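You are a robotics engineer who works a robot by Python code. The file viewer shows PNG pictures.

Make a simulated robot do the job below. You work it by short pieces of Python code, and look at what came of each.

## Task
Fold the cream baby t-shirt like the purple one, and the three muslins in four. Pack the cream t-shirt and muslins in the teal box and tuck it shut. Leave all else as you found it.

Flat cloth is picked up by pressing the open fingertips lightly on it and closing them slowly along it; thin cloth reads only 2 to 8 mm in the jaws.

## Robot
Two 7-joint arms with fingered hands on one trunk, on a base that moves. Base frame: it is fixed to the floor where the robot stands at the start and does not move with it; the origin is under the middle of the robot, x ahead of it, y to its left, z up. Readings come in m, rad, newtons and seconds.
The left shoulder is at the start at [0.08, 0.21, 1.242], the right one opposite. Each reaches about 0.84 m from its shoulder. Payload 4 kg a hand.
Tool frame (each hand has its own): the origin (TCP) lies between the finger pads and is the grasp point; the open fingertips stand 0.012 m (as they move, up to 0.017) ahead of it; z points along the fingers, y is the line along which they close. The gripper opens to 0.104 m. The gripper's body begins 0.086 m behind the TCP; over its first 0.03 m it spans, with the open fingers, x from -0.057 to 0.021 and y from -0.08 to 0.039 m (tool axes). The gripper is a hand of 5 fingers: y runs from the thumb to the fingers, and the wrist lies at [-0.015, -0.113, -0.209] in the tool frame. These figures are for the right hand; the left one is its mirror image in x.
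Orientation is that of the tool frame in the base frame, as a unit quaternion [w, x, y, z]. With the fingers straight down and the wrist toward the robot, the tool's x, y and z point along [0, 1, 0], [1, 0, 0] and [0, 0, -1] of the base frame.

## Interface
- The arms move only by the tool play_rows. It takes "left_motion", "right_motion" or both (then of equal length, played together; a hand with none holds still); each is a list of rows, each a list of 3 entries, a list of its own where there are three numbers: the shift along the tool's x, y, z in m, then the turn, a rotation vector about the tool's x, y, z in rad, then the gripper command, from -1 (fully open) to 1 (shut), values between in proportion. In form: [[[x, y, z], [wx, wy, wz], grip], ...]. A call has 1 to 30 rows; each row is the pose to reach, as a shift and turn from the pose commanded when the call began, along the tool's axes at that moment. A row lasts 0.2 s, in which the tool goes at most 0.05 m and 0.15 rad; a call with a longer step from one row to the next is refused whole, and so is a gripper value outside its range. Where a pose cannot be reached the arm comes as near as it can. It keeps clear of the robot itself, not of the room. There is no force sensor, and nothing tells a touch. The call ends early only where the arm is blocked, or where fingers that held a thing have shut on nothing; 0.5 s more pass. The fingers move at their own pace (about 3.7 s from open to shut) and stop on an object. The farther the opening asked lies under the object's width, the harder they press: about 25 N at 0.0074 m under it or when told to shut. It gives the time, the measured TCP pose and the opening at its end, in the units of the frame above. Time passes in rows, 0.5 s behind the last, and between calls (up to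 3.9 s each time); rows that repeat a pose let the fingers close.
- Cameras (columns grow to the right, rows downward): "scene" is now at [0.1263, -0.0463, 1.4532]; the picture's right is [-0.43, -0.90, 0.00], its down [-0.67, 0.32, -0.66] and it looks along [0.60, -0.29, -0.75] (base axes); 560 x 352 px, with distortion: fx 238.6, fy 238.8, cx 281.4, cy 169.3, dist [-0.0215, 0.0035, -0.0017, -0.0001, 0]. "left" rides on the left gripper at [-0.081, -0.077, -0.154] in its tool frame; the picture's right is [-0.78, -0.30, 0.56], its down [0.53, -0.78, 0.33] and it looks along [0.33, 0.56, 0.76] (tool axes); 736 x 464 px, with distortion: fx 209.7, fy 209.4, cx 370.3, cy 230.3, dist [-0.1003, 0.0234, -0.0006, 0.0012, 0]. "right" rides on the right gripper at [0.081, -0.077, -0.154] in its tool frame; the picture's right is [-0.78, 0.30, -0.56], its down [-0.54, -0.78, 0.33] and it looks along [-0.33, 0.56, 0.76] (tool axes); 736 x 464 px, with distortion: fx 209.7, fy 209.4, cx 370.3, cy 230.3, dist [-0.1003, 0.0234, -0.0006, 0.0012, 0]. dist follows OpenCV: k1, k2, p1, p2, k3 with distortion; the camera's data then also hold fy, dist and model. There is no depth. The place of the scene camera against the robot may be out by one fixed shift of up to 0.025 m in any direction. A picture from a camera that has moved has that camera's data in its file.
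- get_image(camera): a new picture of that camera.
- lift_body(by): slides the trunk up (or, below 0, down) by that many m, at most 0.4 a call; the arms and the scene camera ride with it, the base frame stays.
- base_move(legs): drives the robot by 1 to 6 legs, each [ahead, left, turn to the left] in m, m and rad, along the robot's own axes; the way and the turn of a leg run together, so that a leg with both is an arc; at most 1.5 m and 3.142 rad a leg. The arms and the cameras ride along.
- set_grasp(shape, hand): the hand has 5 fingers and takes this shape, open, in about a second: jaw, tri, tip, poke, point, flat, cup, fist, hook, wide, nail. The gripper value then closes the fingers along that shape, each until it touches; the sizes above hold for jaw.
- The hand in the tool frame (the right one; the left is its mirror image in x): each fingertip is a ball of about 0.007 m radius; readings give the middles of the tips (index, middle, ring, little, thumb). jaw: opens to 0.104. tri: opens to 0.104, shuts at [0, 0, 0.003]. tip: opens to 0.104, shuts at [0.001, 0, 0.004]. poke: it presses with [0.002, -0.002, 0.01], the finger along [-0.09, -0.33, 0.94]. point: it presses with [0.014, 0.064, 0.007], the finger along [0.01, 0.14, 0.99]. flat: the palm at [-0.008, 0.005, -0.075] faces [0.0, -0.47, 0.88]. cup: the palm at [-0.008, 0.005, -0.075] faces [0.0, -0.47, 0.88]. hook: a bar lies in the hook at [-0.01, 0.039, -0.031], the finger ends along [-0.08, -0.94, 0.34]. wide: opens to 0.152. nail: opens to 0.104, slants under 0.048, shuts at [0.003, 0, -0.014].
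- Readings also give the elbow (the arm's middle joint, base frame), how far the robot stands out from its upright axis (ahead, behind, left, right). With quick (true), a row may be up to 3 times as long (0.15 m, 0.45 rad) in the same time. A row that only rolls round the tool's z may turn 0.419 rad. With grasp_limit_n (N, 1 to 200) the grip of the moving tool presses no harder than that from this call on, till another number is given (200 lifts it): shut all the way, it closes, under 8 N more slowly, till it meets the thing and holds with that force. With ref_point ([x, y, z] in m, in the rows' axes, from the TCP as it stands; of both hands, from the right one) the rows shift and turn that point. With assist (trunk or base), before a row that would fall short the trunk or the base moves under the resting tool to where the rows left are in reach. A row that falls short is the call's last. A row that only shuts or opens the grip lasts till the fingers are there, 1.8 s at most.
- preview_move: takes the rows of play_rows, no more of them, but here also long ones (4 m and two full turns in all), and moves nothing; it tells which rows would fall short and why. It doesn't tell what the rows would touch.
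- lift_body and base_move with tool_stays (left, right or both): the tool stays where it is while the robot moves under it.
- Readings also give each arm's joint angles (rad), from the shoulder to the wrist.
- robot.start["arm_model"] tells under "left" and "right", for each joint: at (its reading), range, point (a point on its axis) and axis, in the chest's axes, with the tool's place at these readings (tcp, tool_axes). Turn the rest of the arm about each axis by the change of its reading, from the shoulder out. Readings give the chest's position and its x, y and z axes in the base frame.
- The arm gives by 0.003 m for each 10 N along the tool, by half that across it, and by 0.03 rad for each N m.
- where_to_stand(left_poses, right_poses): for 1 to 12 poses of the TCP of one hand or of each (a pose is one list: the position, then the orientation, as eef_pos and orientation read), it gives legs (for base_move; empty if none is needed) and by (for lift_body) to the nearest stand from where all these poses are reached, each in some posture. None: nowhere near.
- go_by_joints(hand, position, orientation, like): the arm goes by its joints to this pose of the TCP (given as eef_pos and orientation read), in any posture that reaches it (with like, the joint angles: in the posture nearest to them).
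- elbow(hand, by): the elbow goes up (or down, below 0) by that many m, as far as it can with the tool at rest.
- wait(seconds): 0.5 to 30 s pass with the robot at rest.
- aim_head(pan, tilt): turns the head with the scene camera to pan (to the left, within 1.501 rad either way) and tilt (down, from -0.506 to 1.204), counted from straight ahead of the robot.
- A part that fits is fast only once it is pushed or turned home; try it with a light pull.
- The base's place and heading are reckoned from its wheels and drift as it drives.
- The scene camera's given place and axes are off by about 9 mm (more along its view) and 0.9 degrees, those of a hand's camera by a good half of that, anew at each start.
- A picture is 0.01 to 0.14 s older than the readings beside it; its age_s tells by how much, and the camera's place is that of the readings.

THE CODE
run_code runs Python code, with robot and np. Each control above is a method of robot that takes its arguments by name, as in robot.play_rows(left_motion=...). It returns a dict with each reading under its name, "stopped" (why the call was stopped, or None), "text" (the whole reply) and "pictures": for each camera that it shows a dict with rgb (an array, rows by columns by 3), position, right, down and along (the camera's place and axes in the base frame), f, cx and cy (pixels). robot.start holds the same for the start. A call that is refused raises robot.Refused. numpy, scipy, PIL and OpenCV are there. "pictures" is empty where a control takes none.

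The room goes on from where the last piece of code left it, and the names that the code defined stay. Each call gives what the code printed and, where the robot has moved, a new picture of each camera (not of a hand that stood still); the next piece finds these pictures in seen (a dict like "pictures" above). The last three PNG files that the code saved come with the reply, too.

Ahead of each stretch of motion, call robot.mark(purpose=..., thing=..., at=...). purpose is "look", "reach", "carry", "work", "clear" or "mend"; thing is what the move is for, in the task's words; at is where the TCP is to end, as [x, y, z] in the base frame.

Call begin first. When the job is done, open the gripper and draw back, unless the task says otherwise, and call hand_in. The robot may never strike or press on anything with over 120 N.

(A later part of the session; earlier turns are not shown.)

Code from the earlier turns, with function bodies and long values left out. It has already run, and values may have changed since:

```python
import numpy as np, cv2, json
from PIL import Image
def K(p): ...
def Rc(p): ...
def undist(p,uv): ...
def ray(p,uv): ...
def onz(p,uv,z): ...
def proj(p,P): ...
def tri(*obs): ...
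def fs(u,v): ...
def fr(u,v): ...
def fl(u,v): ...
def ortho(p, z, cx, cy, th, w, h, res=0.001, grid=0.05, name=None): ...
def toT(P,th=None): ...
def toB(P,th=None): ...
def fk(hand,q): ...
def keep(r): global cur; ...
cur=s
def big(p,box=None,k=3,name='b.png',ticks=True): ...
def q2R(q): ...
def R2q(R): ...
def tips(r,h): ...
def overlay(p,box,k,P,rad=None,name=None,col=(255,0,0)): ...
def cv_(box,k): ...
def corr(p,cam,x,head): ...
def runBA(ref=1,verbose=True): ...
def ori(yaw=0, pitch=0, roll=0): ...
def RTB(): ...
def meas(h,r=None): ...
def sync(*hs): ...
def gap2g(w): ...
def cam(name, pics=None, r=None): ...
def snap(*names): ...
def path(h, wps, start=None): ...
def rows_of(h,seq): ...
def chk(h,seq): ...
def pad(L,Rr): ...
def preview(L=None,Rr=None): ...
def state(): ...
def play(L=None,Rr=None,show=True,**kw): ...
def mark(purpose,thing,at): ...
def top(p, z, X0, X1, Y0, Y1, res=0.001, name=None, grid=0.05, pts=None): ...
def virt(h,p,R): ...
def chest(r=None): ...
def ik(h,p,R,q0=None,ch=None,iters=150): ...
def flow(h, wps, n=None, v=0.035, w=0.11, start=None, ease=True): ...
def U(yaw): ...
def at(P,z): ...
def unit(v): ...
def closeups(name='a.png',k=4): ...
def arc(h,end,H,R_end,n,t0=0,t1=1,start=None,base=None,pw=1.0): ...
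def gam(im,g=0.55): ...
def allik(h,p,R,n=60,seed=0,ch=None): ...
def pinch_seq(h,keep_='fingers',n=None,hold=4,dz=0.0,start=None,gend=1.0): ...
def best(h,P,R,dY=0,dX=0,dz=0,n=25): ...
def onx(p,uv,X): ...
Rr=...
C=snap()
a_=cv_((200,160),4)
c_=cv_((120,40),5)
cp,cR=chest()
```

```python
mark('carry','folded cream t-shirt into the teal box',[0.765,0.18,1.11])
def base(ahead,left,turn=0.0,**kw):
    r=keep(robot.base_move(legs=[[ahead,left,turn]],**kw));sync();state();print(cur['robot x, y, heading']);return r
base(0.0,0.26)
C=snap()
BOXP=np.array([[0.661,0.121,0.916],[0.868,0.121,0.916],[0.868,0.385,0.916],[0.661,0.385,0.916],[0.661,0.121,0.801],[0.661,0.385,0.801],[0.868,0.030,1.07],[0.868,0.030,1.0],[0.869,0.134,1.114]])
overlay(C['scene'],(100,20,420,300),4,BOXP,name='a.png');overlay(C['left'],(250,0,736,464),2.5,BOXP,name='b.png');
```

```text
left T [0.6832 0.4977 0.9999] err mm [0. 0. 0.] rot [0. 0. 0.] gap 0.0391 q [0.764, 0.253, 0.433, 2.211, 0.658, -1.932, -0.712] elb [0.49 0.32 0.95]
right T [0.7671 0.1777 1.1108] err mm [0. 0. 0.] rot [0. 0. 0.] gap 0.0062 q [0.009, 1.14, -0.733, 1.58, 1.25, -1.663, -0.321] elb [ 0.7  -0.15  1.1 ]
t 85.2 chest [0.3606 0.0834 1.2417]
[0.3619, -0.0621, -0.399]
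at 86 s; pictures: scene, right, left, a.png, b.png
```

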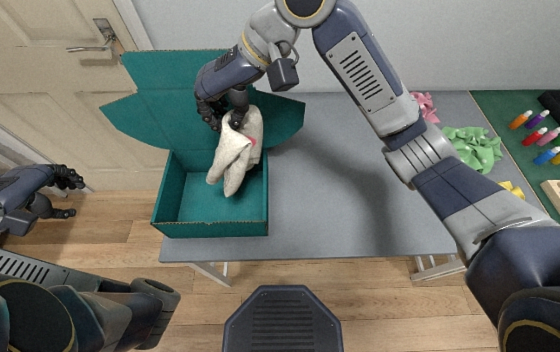

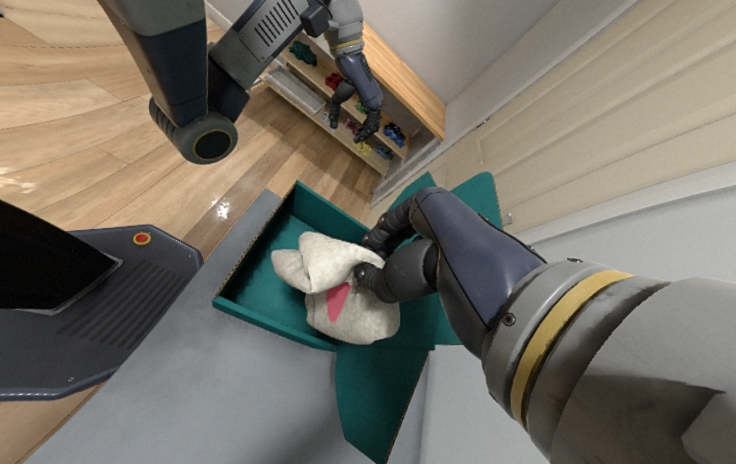

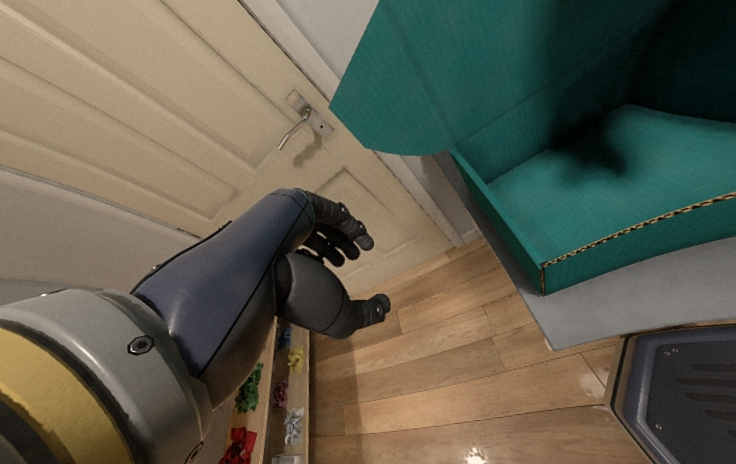

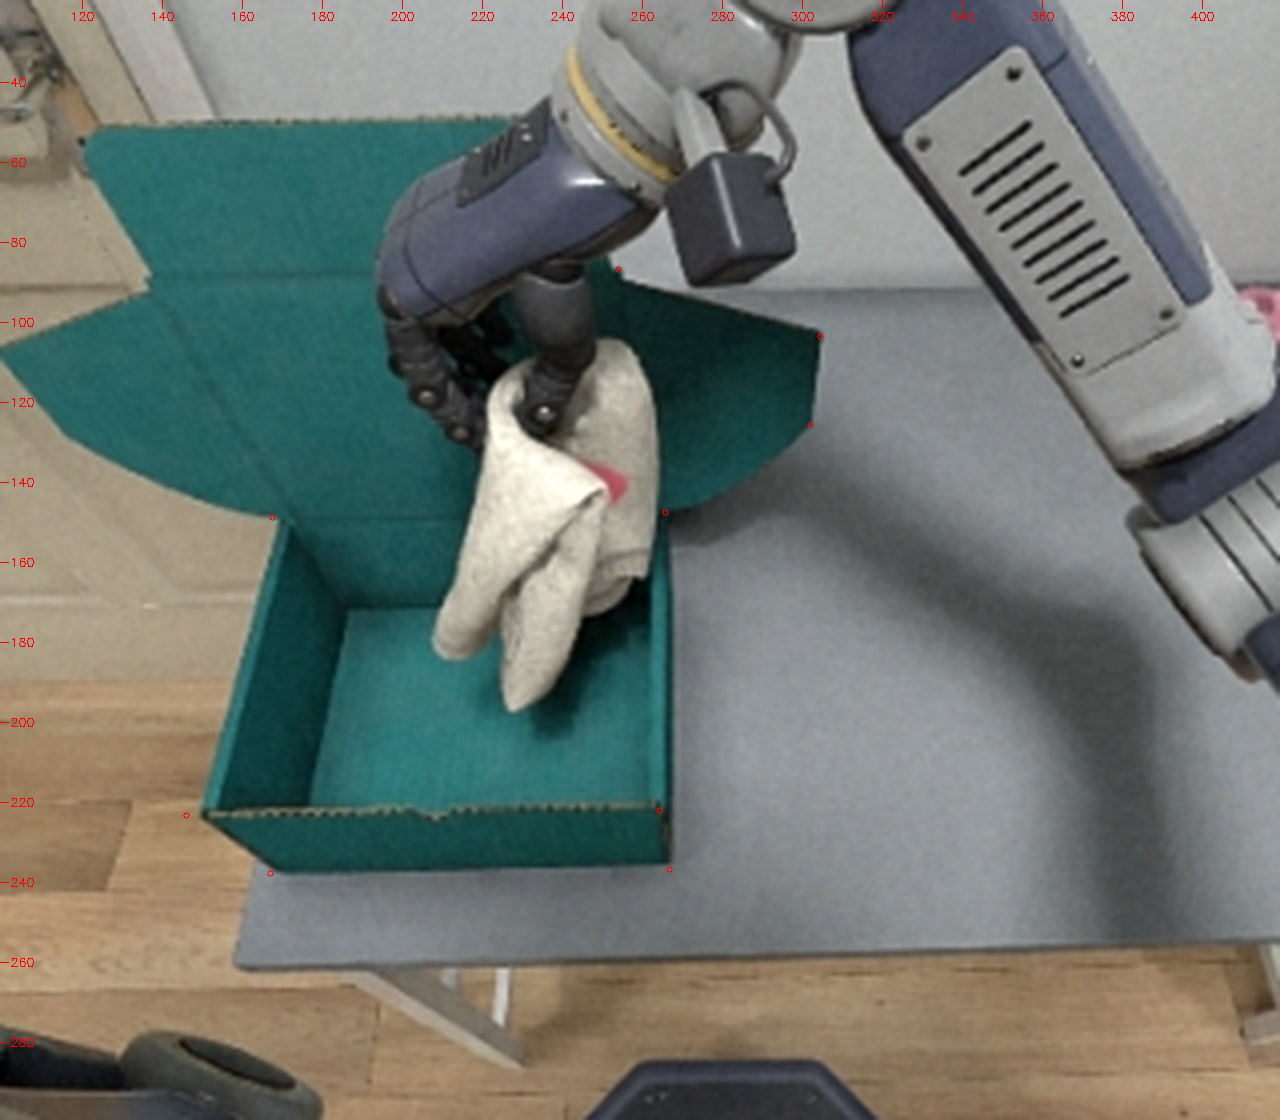

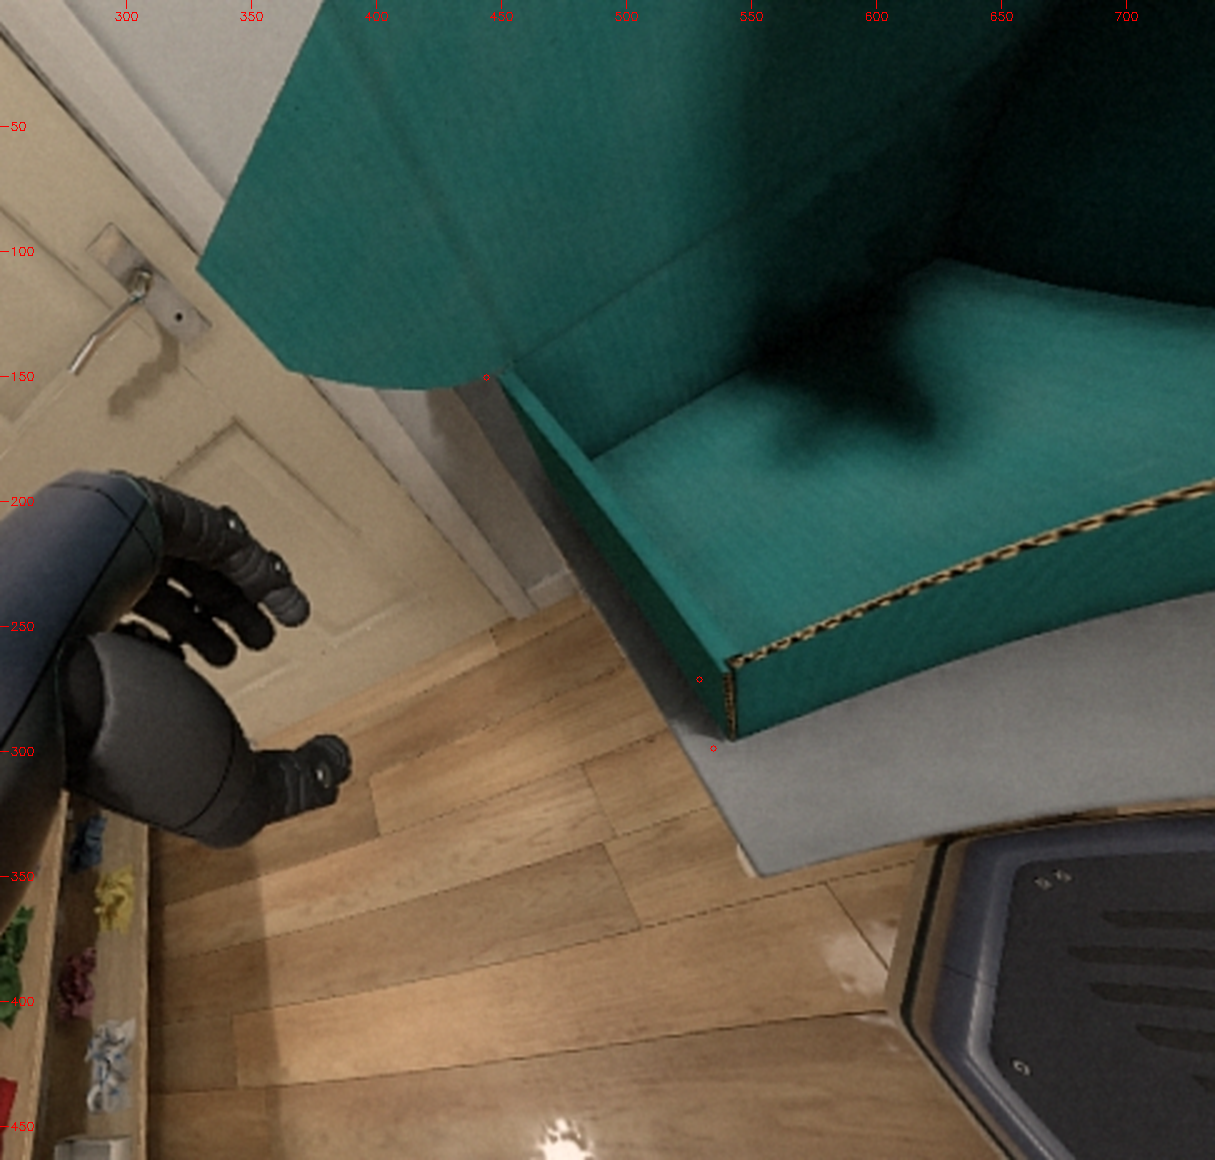

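```python
Rr=flow('right',[([0.765,0.180,1.03],ori(92,3),None),([0.765,0.186,0.975],ori(92,3),None),([0.765,0.228,0.943],ori(92,2),None),([0.765,0.276,0.903],ori(91,0),None),([0.765,0.300,0.852],ori(90,0),None)],v=0.02)
t=preview(None,Rr)
if 'every row is in reach' in t:
    mark('carry','folded cream t-shirt into the teal box',Rr[-1][0])
    play(None,Rr);C=snap()
    big(C['right'],(160,130,520,464),3,'a.png');big(C['left'],(440,0,736,300),3,'b.png');big(C['scene'],(130,100,300,250),6,'c.png');
```

```text
right max step [0.024 0.013] rows 17
every row is in reach
right fingertips at the last pose, as now bent (base frame): [[0.819, -0.002, 0.848], [0.834, -0.009, 0.849], [0.849, -0.02, 0.851], [0.864, -0.024, 0.864], [0.818, -0.019, 0.851]]
left T [0.6831 0.4967 1.0004] err mm [-0.1 -1.   0.5] rot [-0.003  0.     0.   ] gap 0.0391 q [0.763, 0.253, 0.433, 2.213, 0.658, -1.932, -0.71] elb [0.49 0.32 0.95]
right T [0.7649 0.2994 0.8523] err mm [-0.1 -0.6  0.3] rot [ 0.     0.002 -0.001] gap 0.0062 q [-0.307, 0.827, -0.922, 1.056, 0.969, -1.066, -0.586] elb [ 0.64 -0.08  1.03]
t 91.5 chest [0.3602 0.0828 1.2415]
at 92 s; pictures: scene, right, a.png, b.png, c.png
```

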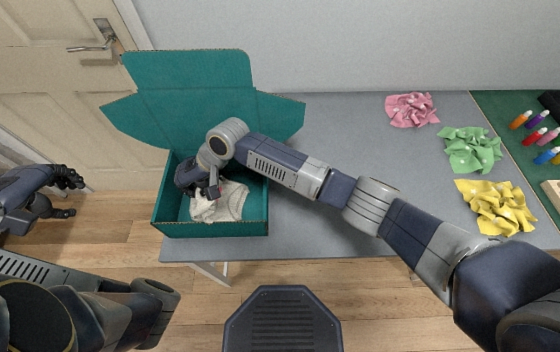

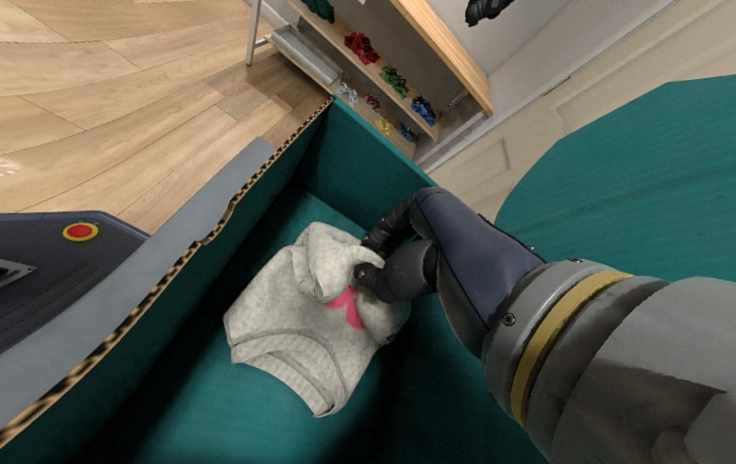

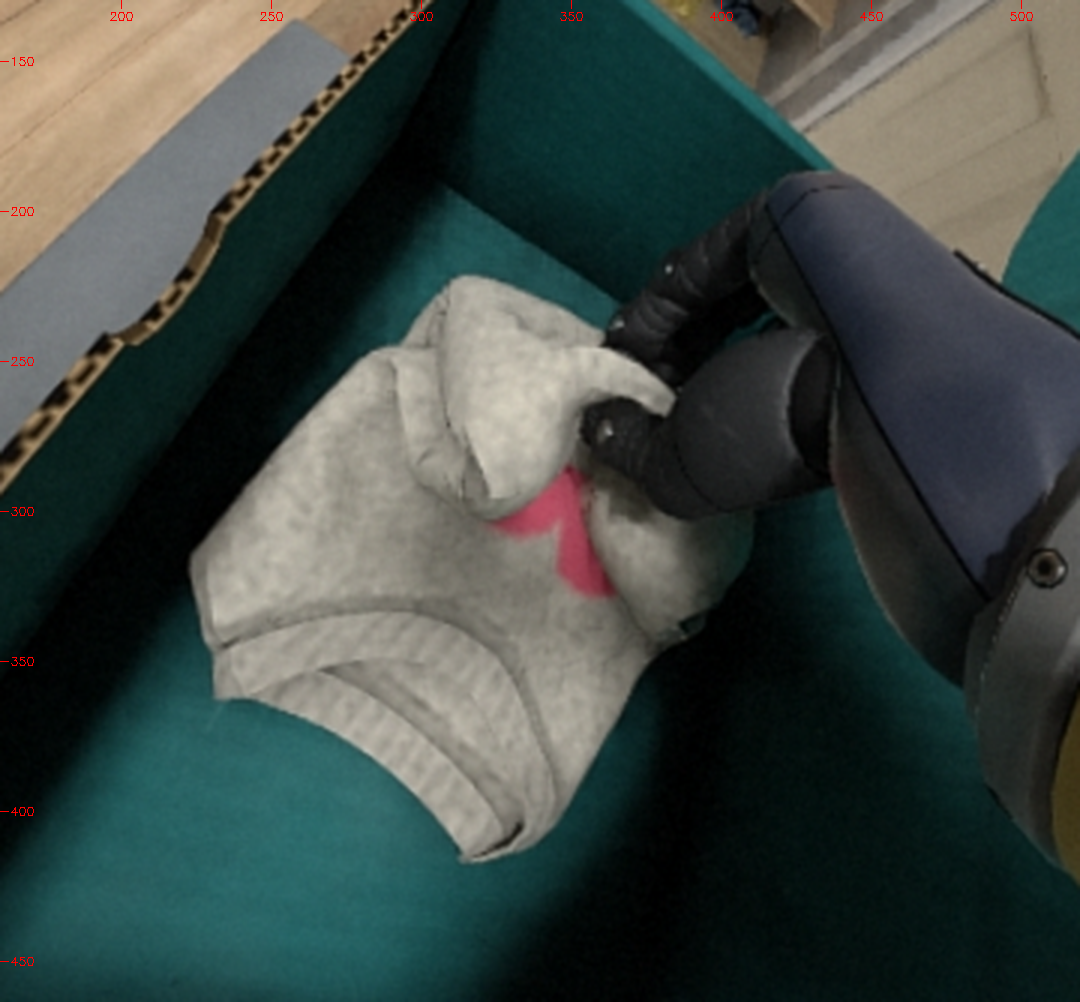

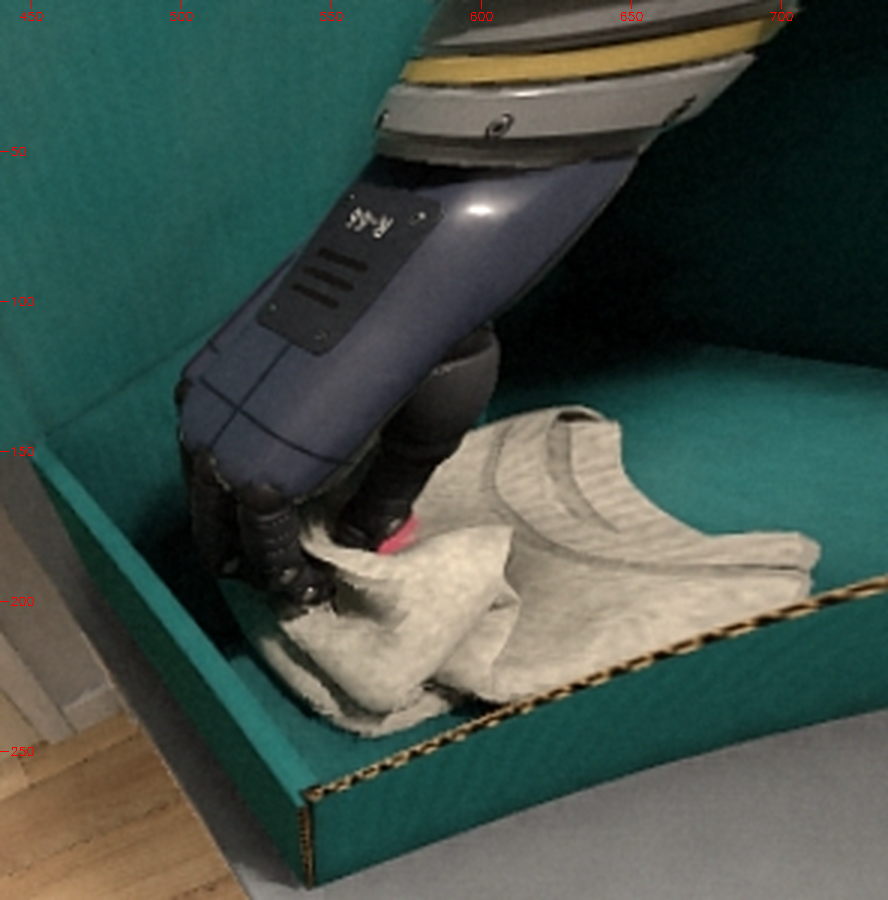

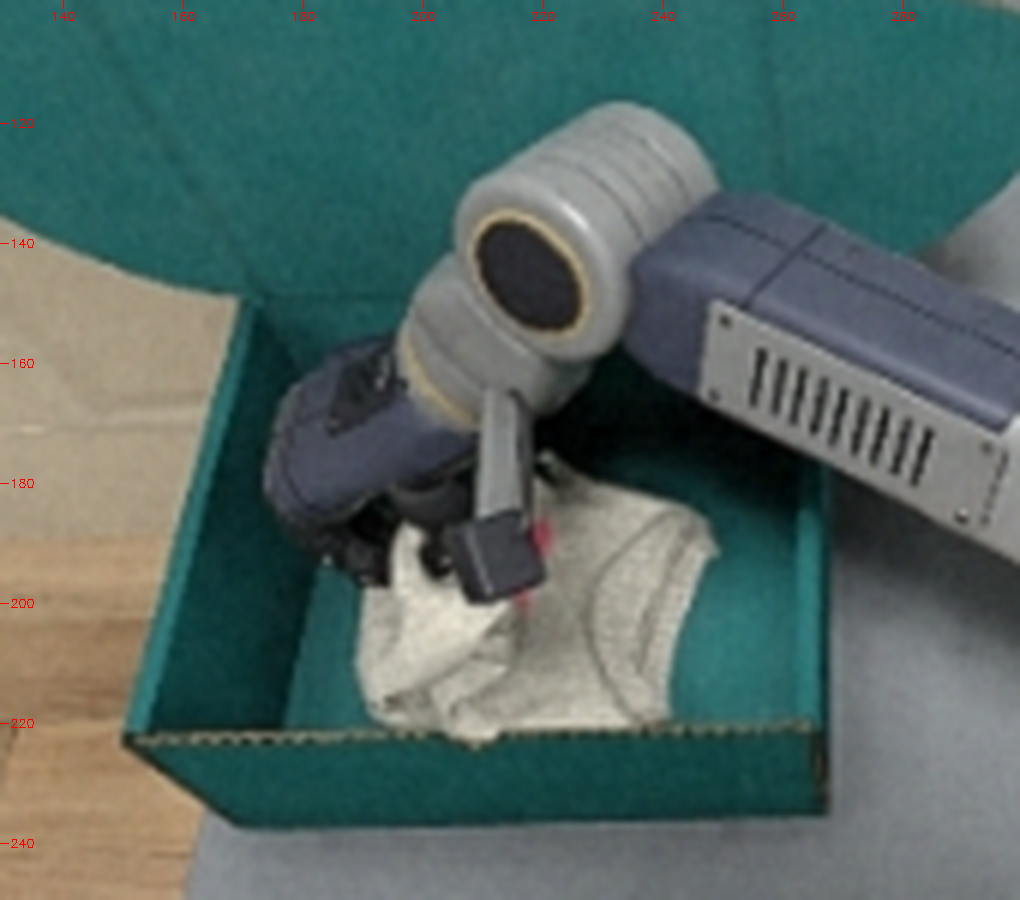

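```python
print(onz(C['scene'],cv_((130,100),6)(716,550),0.812),onz(C['scene'],cv_((130,100),6)(668,715),0.812),onz(C['scene'],cv_((130,100),6)(357,660),0.815))
Rr=path('right',[([0.767,0.308,0.842],ori(90,14),None,3),([0.767,0.306,0.845],ori(90,16),gap2g(0.024),5),([0.767,0.334,0.843],ori(90,18),None,4)])
Rr+=flow('right',[([0.767,0.332,0.89],ori(90,16),None),([0.76,0.29,0.97],ori(80,10),gap2g(0.04))],n=7,start=Rr[-1])
t=preview(None,Rr)
if 'every row is in reach' in t:
    mark('clear','cream t-shirt in the teal box',Rr[-1][0])
    play(None,Rr);C=snap()
    big(C['right'],(160,130,520,464),3,'a.png');big(C['left'],(440,0,736,300),3,'b.png');big(C['scene'],(130,100,300,250),6,'c.png');
```

```text
[0.79   0.1749 0.812 ] [0.7075 0.192  0.812 ] [0.7344 0.3362 0.815 ]
right max step [0.023 0.081] rows 19
every row is in reach
right fingertips at the last pose, as now bent (base frame): [[0.813, -0.009, 0.968], [0.826, -0.019, 0.969], [0.839, -0.032, 0.97], [0.852, -0.04, 0.983], [0.809, -0.026, 0.968]]
left T [0.683  0.4968 1.0003] err mm [-0.2 -0.9  0.4] rot [-0.001  0.002  0.   ] gap 0.0391 q [0.764, 0.253, 0.433, 2.211, 0.658, -1.932, -0.712] elb [0.49 0.32 0.95]
right T [0.76   0.289  0.9699] err mm [-0.  -1.  -0.1] rot [-0.001 -0.003  0.001] gap 0.04 q [-0.164, 0.817, -0.892, 1.466, 0.853, -1.164, -0.25] elb [ 0.65 -0.11  1.03]
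t 95.8 chest [0.3602 0.0825 1.2415]
at 96 s; pictures: scene, right, a.png, b.png, c.png
```

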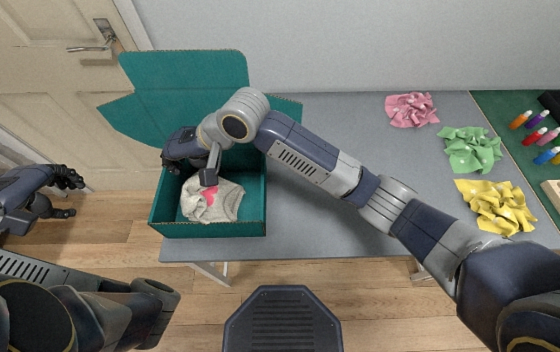

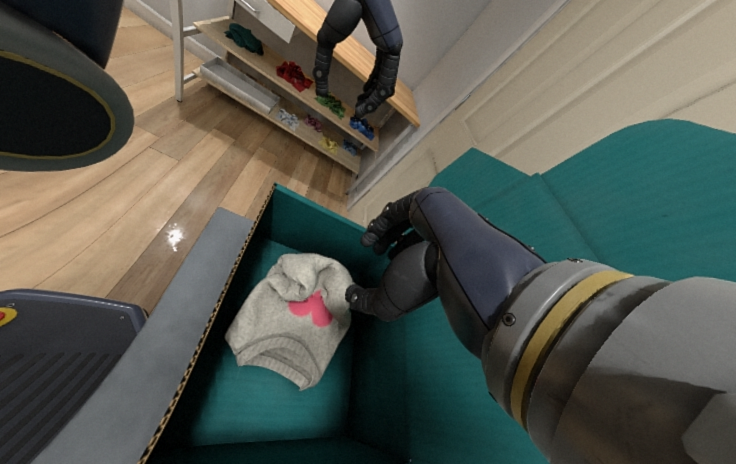

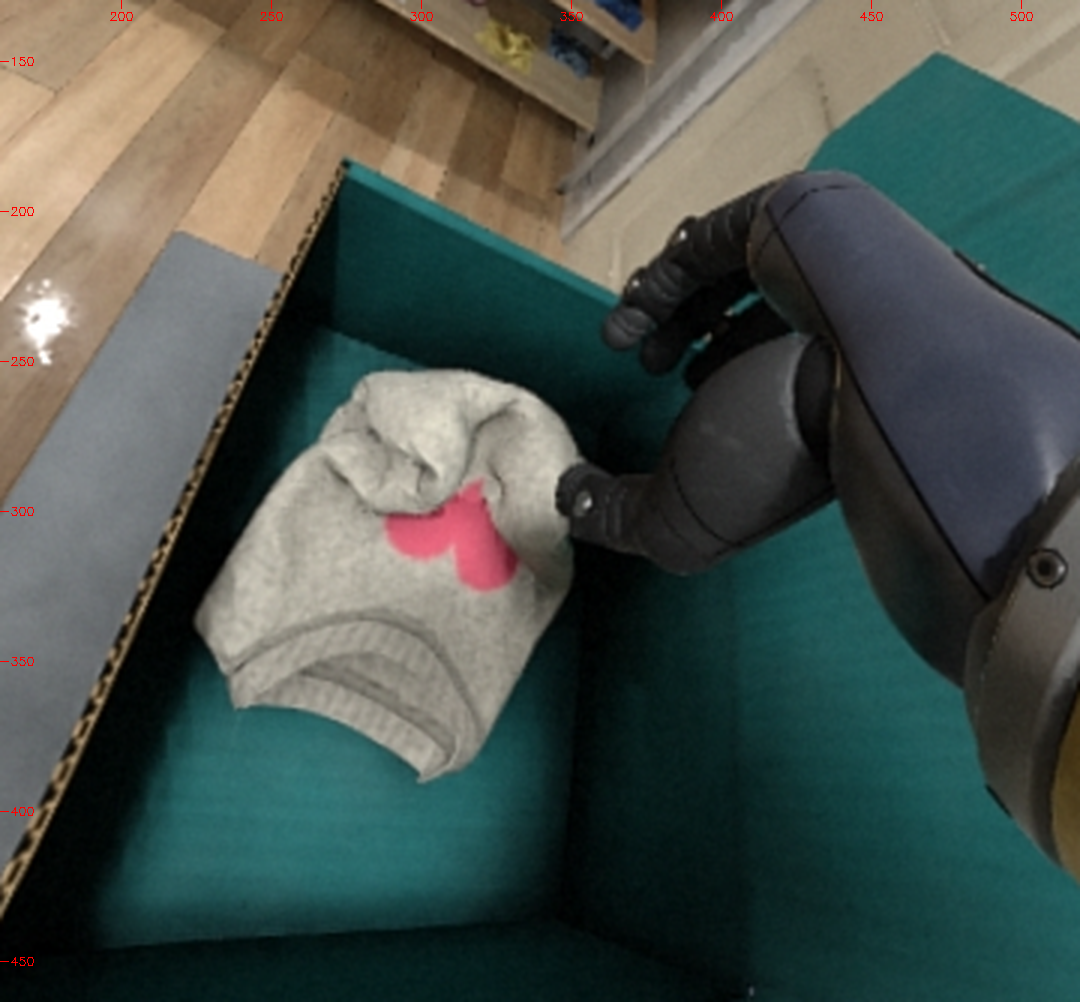

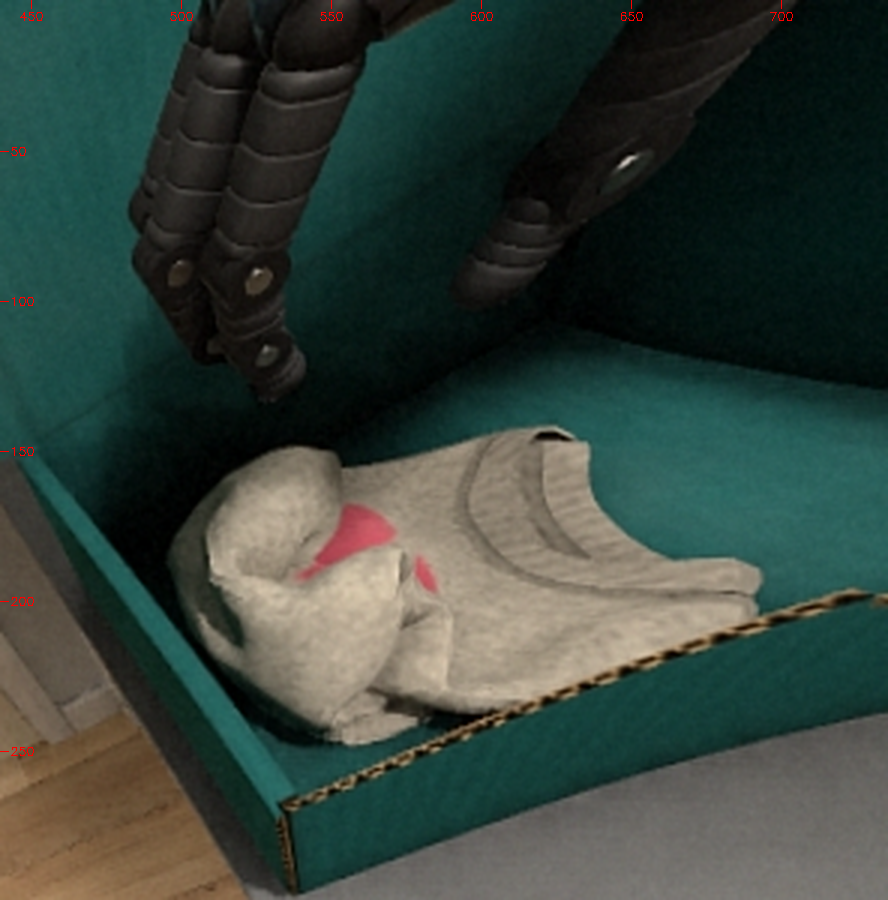

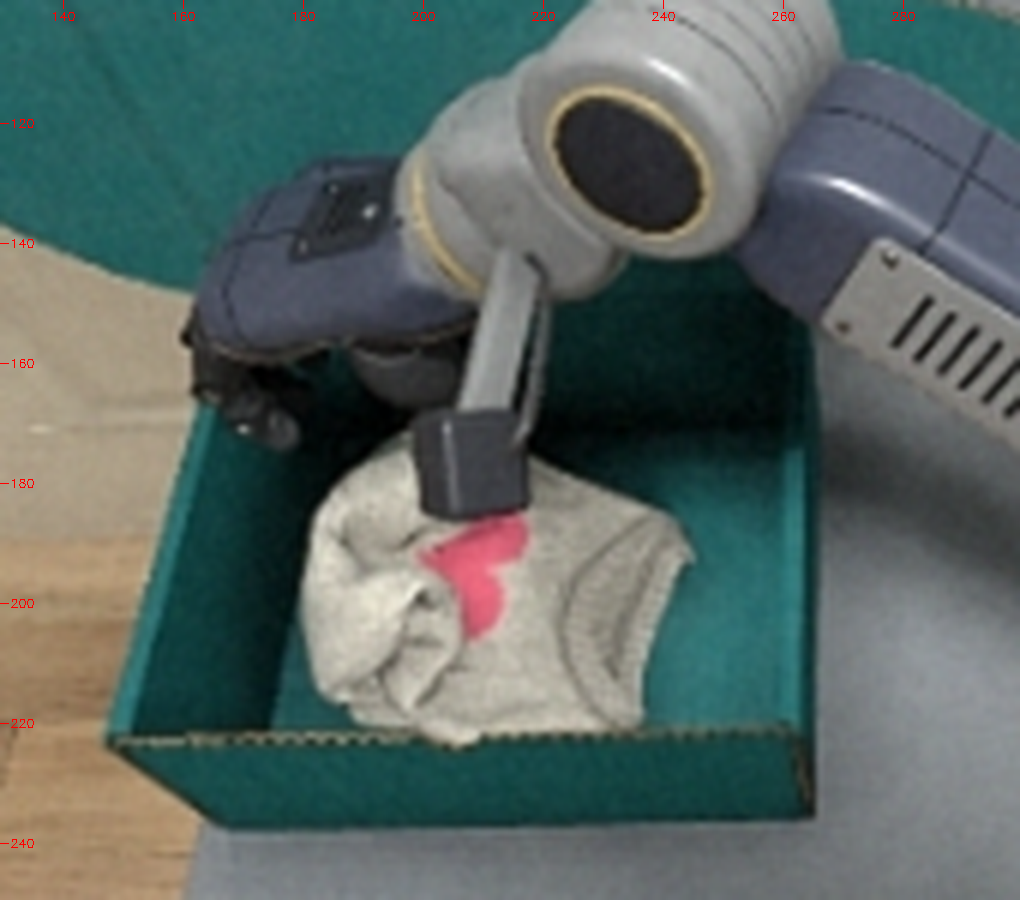

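```python
def avg(name,n=6):
    ps=[robot.get_image(camera=name)['pictures'] for _ in range(n)];q=cam(name,ps[0]);q['rgb']=np.mean([p[name]['rgb'] for p in ps],0).round().astype(np.uint8);return q
def enh(im,lo=1,hi=99.5):
    a,b=np.percentile(im,[lo,hi]);return np.clip((im.astype(float)-a)/(b-a)*255,0,255).astype(np.uint8)
Cl,Cr=avg('left'),avg('right')
Image.fromarray(enh(big(Cl,(485,130,705,260),7,None))).save('a.png');Image.fromarray(enh(big(Cr,(215,240,365,400),7,None))).save('b.png')
top(Cr,0.82,0.65,0.88,0.11,0.39,0.00025,name='c.png');
```

```text
at 96 s; pictures: a.png, b.png, c.png
```

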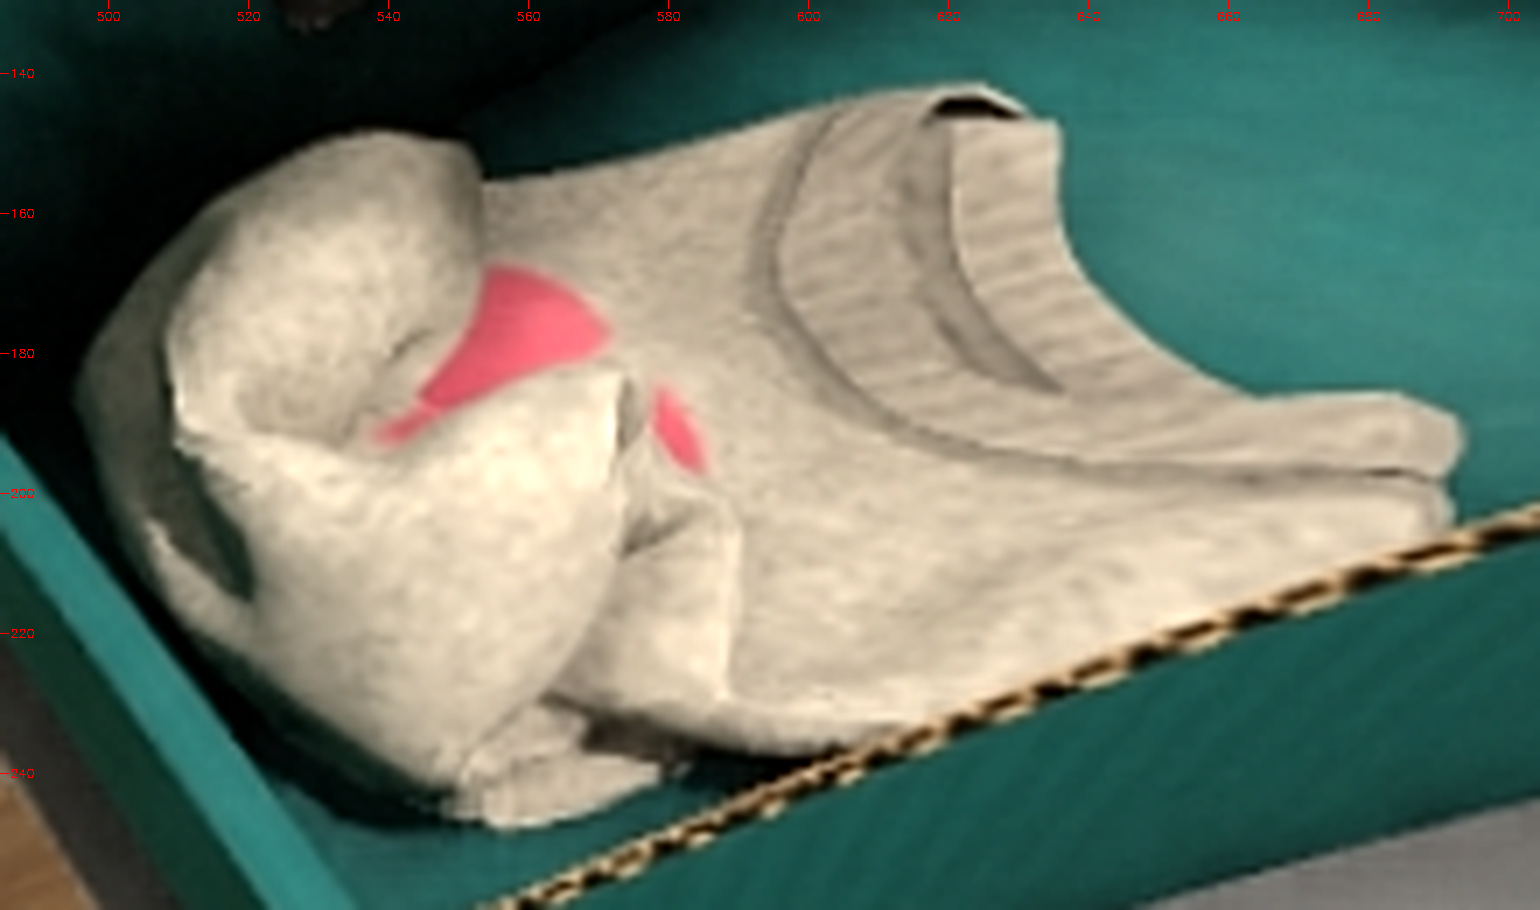

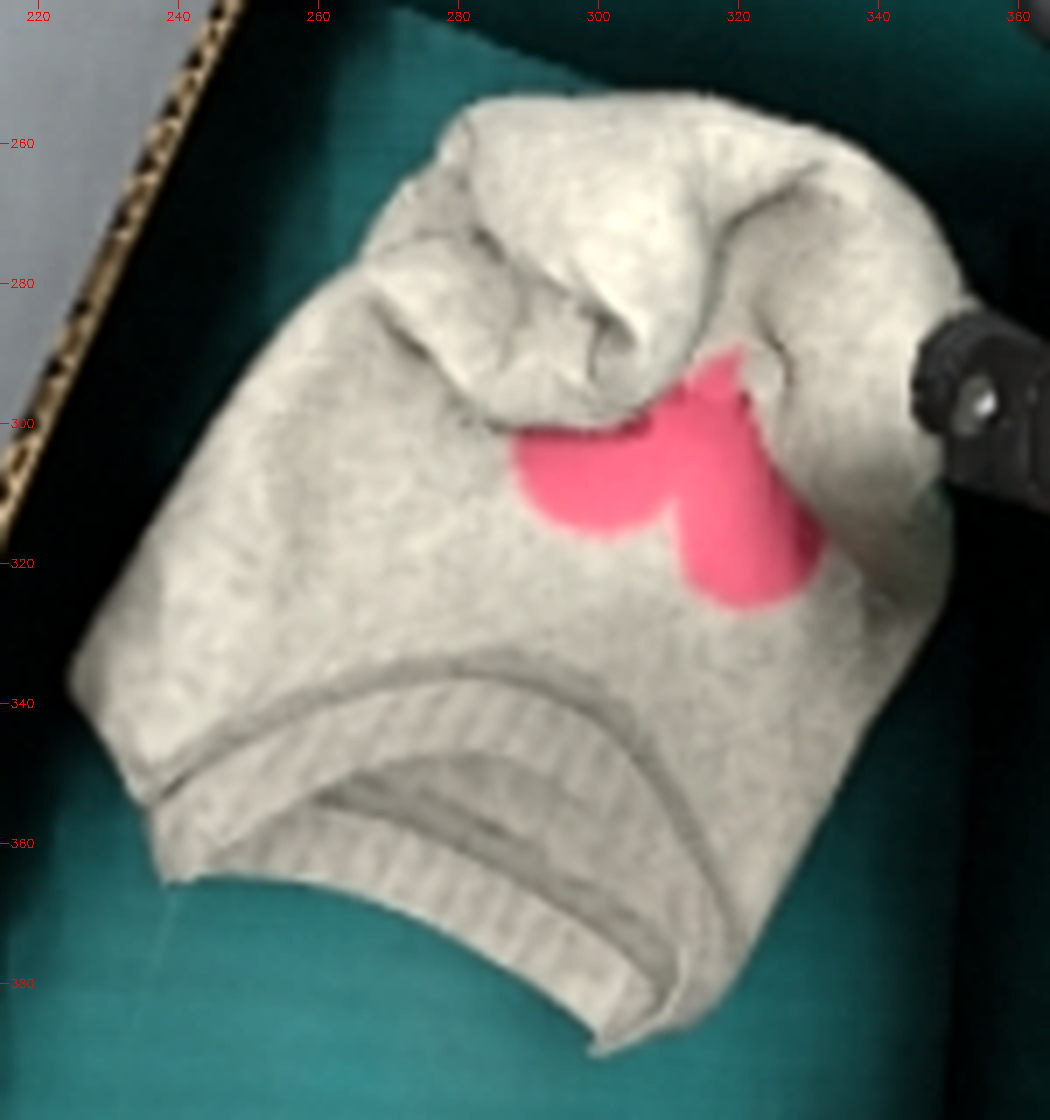

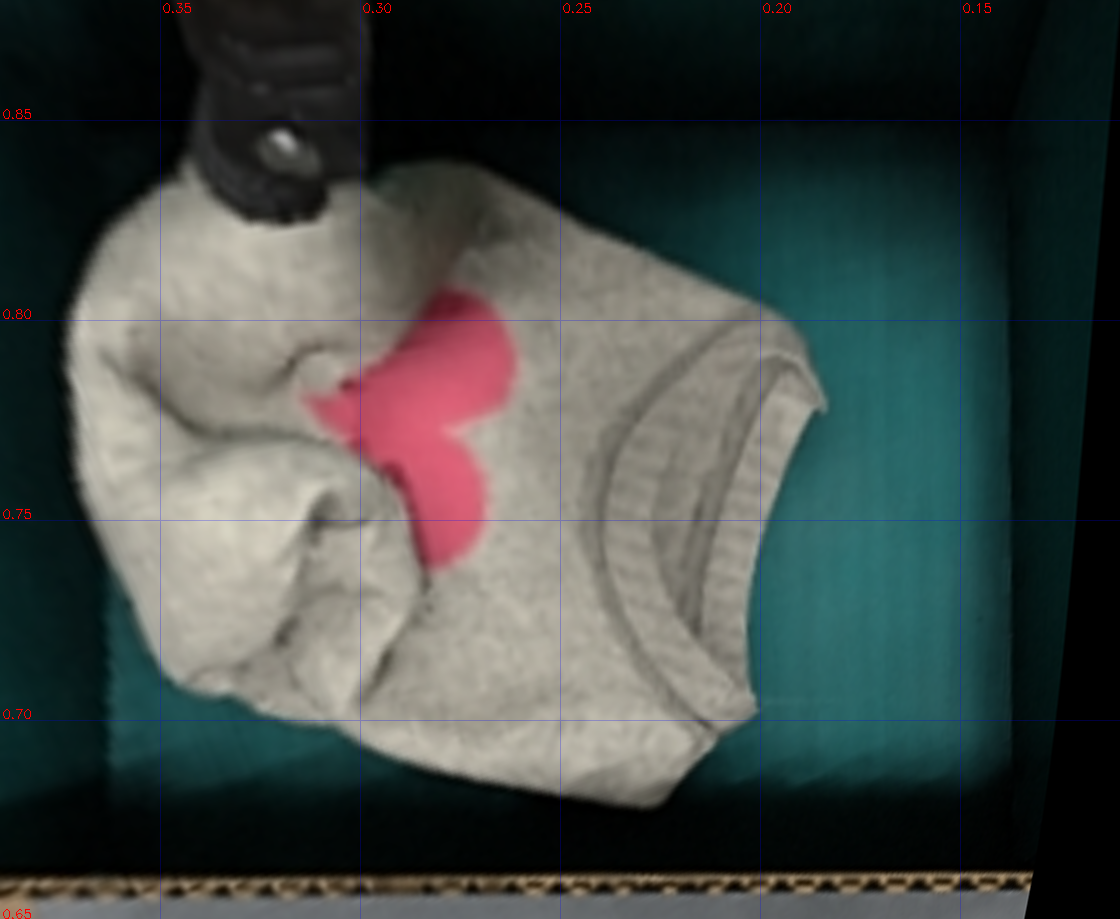

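```python
def handmodel(h,w=0.005):
    o=w/2;S=[]
    def cap(a,b,r0,r1,n=5):
        for t in np.linspace(0,1,n): S.append((*(np.array(a)*(1-t)+np.array(b)*t),r0*(1-t)+r1*t))
    for x,zt in((0.006,0.004),(-0.011,0.004),(-0.028,0.0),(-0.043,-0.012)):
        tip=(x,0.007+o,zt);pip=(x+(0.006 if x>0 else -0.004 if x<-0.04 else 0),0.034+o*0.7,-0.028+min(zt,0)*0.5);mcp=(pip[0],0.030,-0.075)
        cap(tip,pip,0.007,0.0095);cap(pip,mcp,0.0095,0.0105)
        cap((np.clip(x,-0.04,0.004),0.022,-0.082),(-0.018+0.3*(x+0.018),-0.03,-0.115),0.017,0.03)
    cap((0,-0.008-o,0.003),(-0.002,-0.024-o*0.8,-0.02),0.007,0.01);cap((-0.002,-0.024-o*0.8,-0.02),(-0.006,-0.03-o*0.3,-0.065),0.011,0.018);cap((-0.006,-0.03-o*0.3,-0.065),(-0.012,-0.03,-0.10),0.018,0.025)
    cap((-0.015,-0.05,-0.125),(-0.015,-0.113,-0.209),0.041,0.058,7)
    cap((-0.015,-0.072,-0.153),(0.081,-0.077,-0.154),0.012,0.012);S.append((0.087,-0.086,-0.166,0.027))
    S=np.array(S)
    if h=='left': S[:,0]*=-1
    return S
def boxdist(P,lo,hi):
    d=np.maximum(np.maximum(np.array(lo)-P,P-np.array(hi)),0);return np.linalg.norm(d,axis=-1)
BOX=dict(x0=0.662,x1=0.869,y0=0.126,y1=0.381,z=0.916)
def obstacles(B=None):
    B=B or BOX;x0,x1,y0,y1,z=[B[k] for k in('x0','x1','y0','y1','z')]
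    return {'front':((x0,y0,0.8),(x0+0.003,y1,z)),'back':((x1-0.003,y0,0.8),(x1,y1,1.196)),'right':((x0,y0,0.8),(x1,y0+0.011,z)),'left':((x0,y1-0.011,0.8),(x1,y1,z)),
            'wingR':((x1-0.003,y0-0.092,0.94),(x1,y0,1.10)),'wingL':((x1-0.003,y1,0.94),(x1,y1+0.092,1.10))}
def clear(h,seq,obs=None):
    obs=obs or obstacles();out={k:9 for k in obs}
    for p,R,g in seq:
        S=handmodel(h,max(0.004,(1-g)/2*0.104));P=p+S[:,:3]@R.T
        for k,(lo,hi) in obs.items(): out[k]=min(out[k],float((boxdist(P,lo,hi)-S[:,3]).min()))
    return {k:round(v,3) for k,v in out.items() if v<0.05}
def draw_hand(p,h,name,box=None,k=3):
    S=handmodel(h,cur[h+'_finger_gap']);a,R=meas(h);P=a+S[:,:3]@R.T;box=box or(0,0,p['rgb'].shape[1],p['rgb'].shape[0]);o=big(p,box,k,None)
    for X,r_,(u,v) in zip(P,S[:,3],proj(p,P)):
        cv2.circle(o,(int((u-box[0]+.5)*k),int((v-box[1]+.5)*k)),int(r_/np.linalg.norm(X-p['position'])*p['f']*k),(255,255,0),1)
    Image.fromarray(o).save(name)
draw_hand(C['scene'],'right','a.png',(140,70,300,220),6)
w=0.056;hw=w/2+0.0075
for pitch in(0,-4):
  for Yt in(0.19,0.195):
    P=np.array([0.748,Yt+hw,0.815]);print(pitch,Yt,clear('right',[(P,ori(85,pitch),gap2g(w))]),clear('right',[(P+[0,0.025,0],ori(85,pitch),1)]))
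for z,pt in((1.25,0),(1.25,20),(1.25,35),(1.15,15)):
    q,e,pts=ik('right',[0.765,0.22,z],ori(88,pt));print(z,pt,round(e,4),q.round(2),pts[3].round(2))
print(tri((Cl,(538,193)),(Cr,(320,289))),tri((Cl,(636,147)),(Cr,(300,390))),tri((Cl,(692,190)),(Cr,(238,365))),tri((Cl,(594,167)),(Cr,(292,334))))
```

```text
0 0.19 {'front': 0.039, 'right': 0.003} {'front': 0.039, 'right': 0.02}
0 0.195 {'front': 0.039, 'right': 0.006} {'front': 0.039, 'right': 0.023}
-4 0.19 {'front': 0.044, 'right': 0.012} {'front': 0.044, 'right': 0.03}
-4 0.195 {'front': 0.044, 'right': 0.015} {'front': 0.044, 'right': 0.034}
1.25 0 0.0 [-0.23  1.56 -0.61  1.23  1.3  -1.82 -0.2 ] [ 0.73 -0.07  1.22]
1.25 20 0.0 [-0.09  1.34 -0.53  1.5   1.35 -1.57 -0.21] [ 0.72 -0.11  1.16]
1.25 35 0.0 [-0.01  1.14 -0.5   1.64  1.39 -1.36 -0.29] [ 0.7  -0.14  1.1 ]
1.15 15 0.0 [-0.04  1.13 -0.66  1.58  1.25 -1.51 -0.29] [ 0.7  -0.13  1.1 ]
(array([0.7758, 0.3094, 0.8339]), [0.0015, 0.0015]) (array([0.7839, 0.1837, 0.8105]), [0.0014, 0.0014]) (array([0.7061, 0.2024, 0.813 ]), [0.0031, 0.0031]) (array([0.7569, 0.2446, 0.842 ]), [0.0104, 0.0104])
at 96 s; pictures: a.png
```

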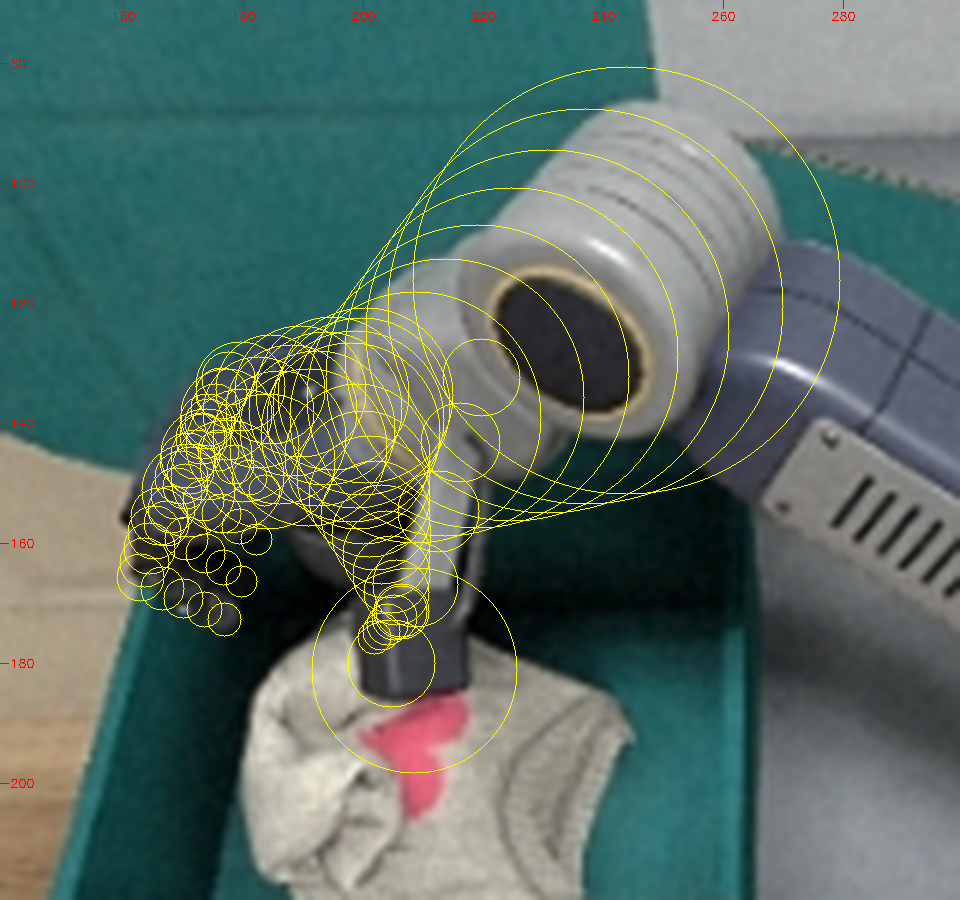

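```python
_hm=handmodel
def handmodel(h,w=0.005):
    o=w/2;S=[]
    def cap(a,b,r0,r1,n=5):
        for t in np.linspace(0,1,n): S.append((*(np.array(a)*(1-t)+np.array(b)*t),r0*(1-t)+r1*t))
    for x,zt in((0.006,0.004),(-0.011,0.004),(-0.028,0.0),(-0.043,-0.012)):
        tip=(x,0.007+o,zt);pip=(x+(0.006 if x>0 else -0.004 if x<-0.04 else 0),0.034+o*0.7,-0.028+min(zt,0)*0.5);mcp=(pip[0],0.035,-0.072)
        cap(tip,pip,0.007,0.0095);cap(pip,mcp,0.0095,0.0105)
        cap((np.clip(x,-0.04,0.004),0.022,-0.082),(-0.018+0.3*(x+0.018),-0.03,-0.115),0.017,0.03)
    cap((0,-0.008-o,0.003),(-0.002,-0.024-o*0.8,-0.02),0.007,0.01);cap((-0.002,-0.024-o*0.8,-0.02),(-0.006,-0.03-o*0.3,-0.065),0.011,0.018);cap((-0.006,-0.03-o*0.3,-0.065),(-0.012,-0.03,-0.10),0.018,0.025)
    cap((-0.015,-0.05,-0.125),(-0.015,-0.113,-0.209),0.038,0.054,7)
    cap((-0.015,-0.072,-0.153),(0.081,-0.077,-0.154),0.012,0.012);S.append((0.085,-0.084,-0.164,0.021))
    S=np.array(S)
    if h=='left': S[:,0]*=-1
    return S
w=0.052;gw=gap2g(w);hw=w/2+0.0075;yr=76
PR=at(np.array([0.745,0.197,0])+U(yr)*hw,0.817)
Rr=flow('right',[(PR+[0.002,0.012,0.07],ori(yr,3),gw),(PR+[0,0.002,0.025],ori(yr,5),gw),(PR,None,None)],v=0.022)
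print(PR,clear('right',Rr));t=preview(None,Rr)
if 'every row is in reach' in t:
    mark('mend','cream t-shirt (crumpled as it was laid in the box)',PR)
    play(None,Rr);C=snap();big(C['right'],(220,150,480,400),4,'a.png');big(C['left'],(460,0,736,280),4,'b.png')
```

```text
[0.7531 0.2295 0.817 ] {'front': 0.037, 'back': 0.043, 'right': -0.002}
right max step [0.022 0.033] rows 9
every row is in reach
right fingertips at the last pose, as now bent (base frame): [[0.795, -0.049, 0.815], [0.808, -0.059, 0.815], [0.822, -0.069, 0.82], [0.835, -0.078, 0.832], [0.767, -0.097, 0.812]]
left T [0.6831 0.4967 1.0005] err mm [-0.1 -1.   0.6] rot [-0.003  0.     0.   ] gap 0.0391 q [0.763, 0.255, 0.433, 2.211, 0.656, -1.932, -0.712] elb [0.49 0.32 0.95]
right T [0.7531 0.229  0.8179] err mm [-0.  -0.5  0.9] rot [-0.005  0.001 -0.001] gap 0.0518 q [0.031, 0.501, -1.021, 1.384, 0.721, -0.97, -0.45] elb [ 0.57 -0.15  0.97]
t 97.9 chest [0.3598 0.0823 1.2415]
at 98 s; pictures: scene, right, a.png, b.png
```

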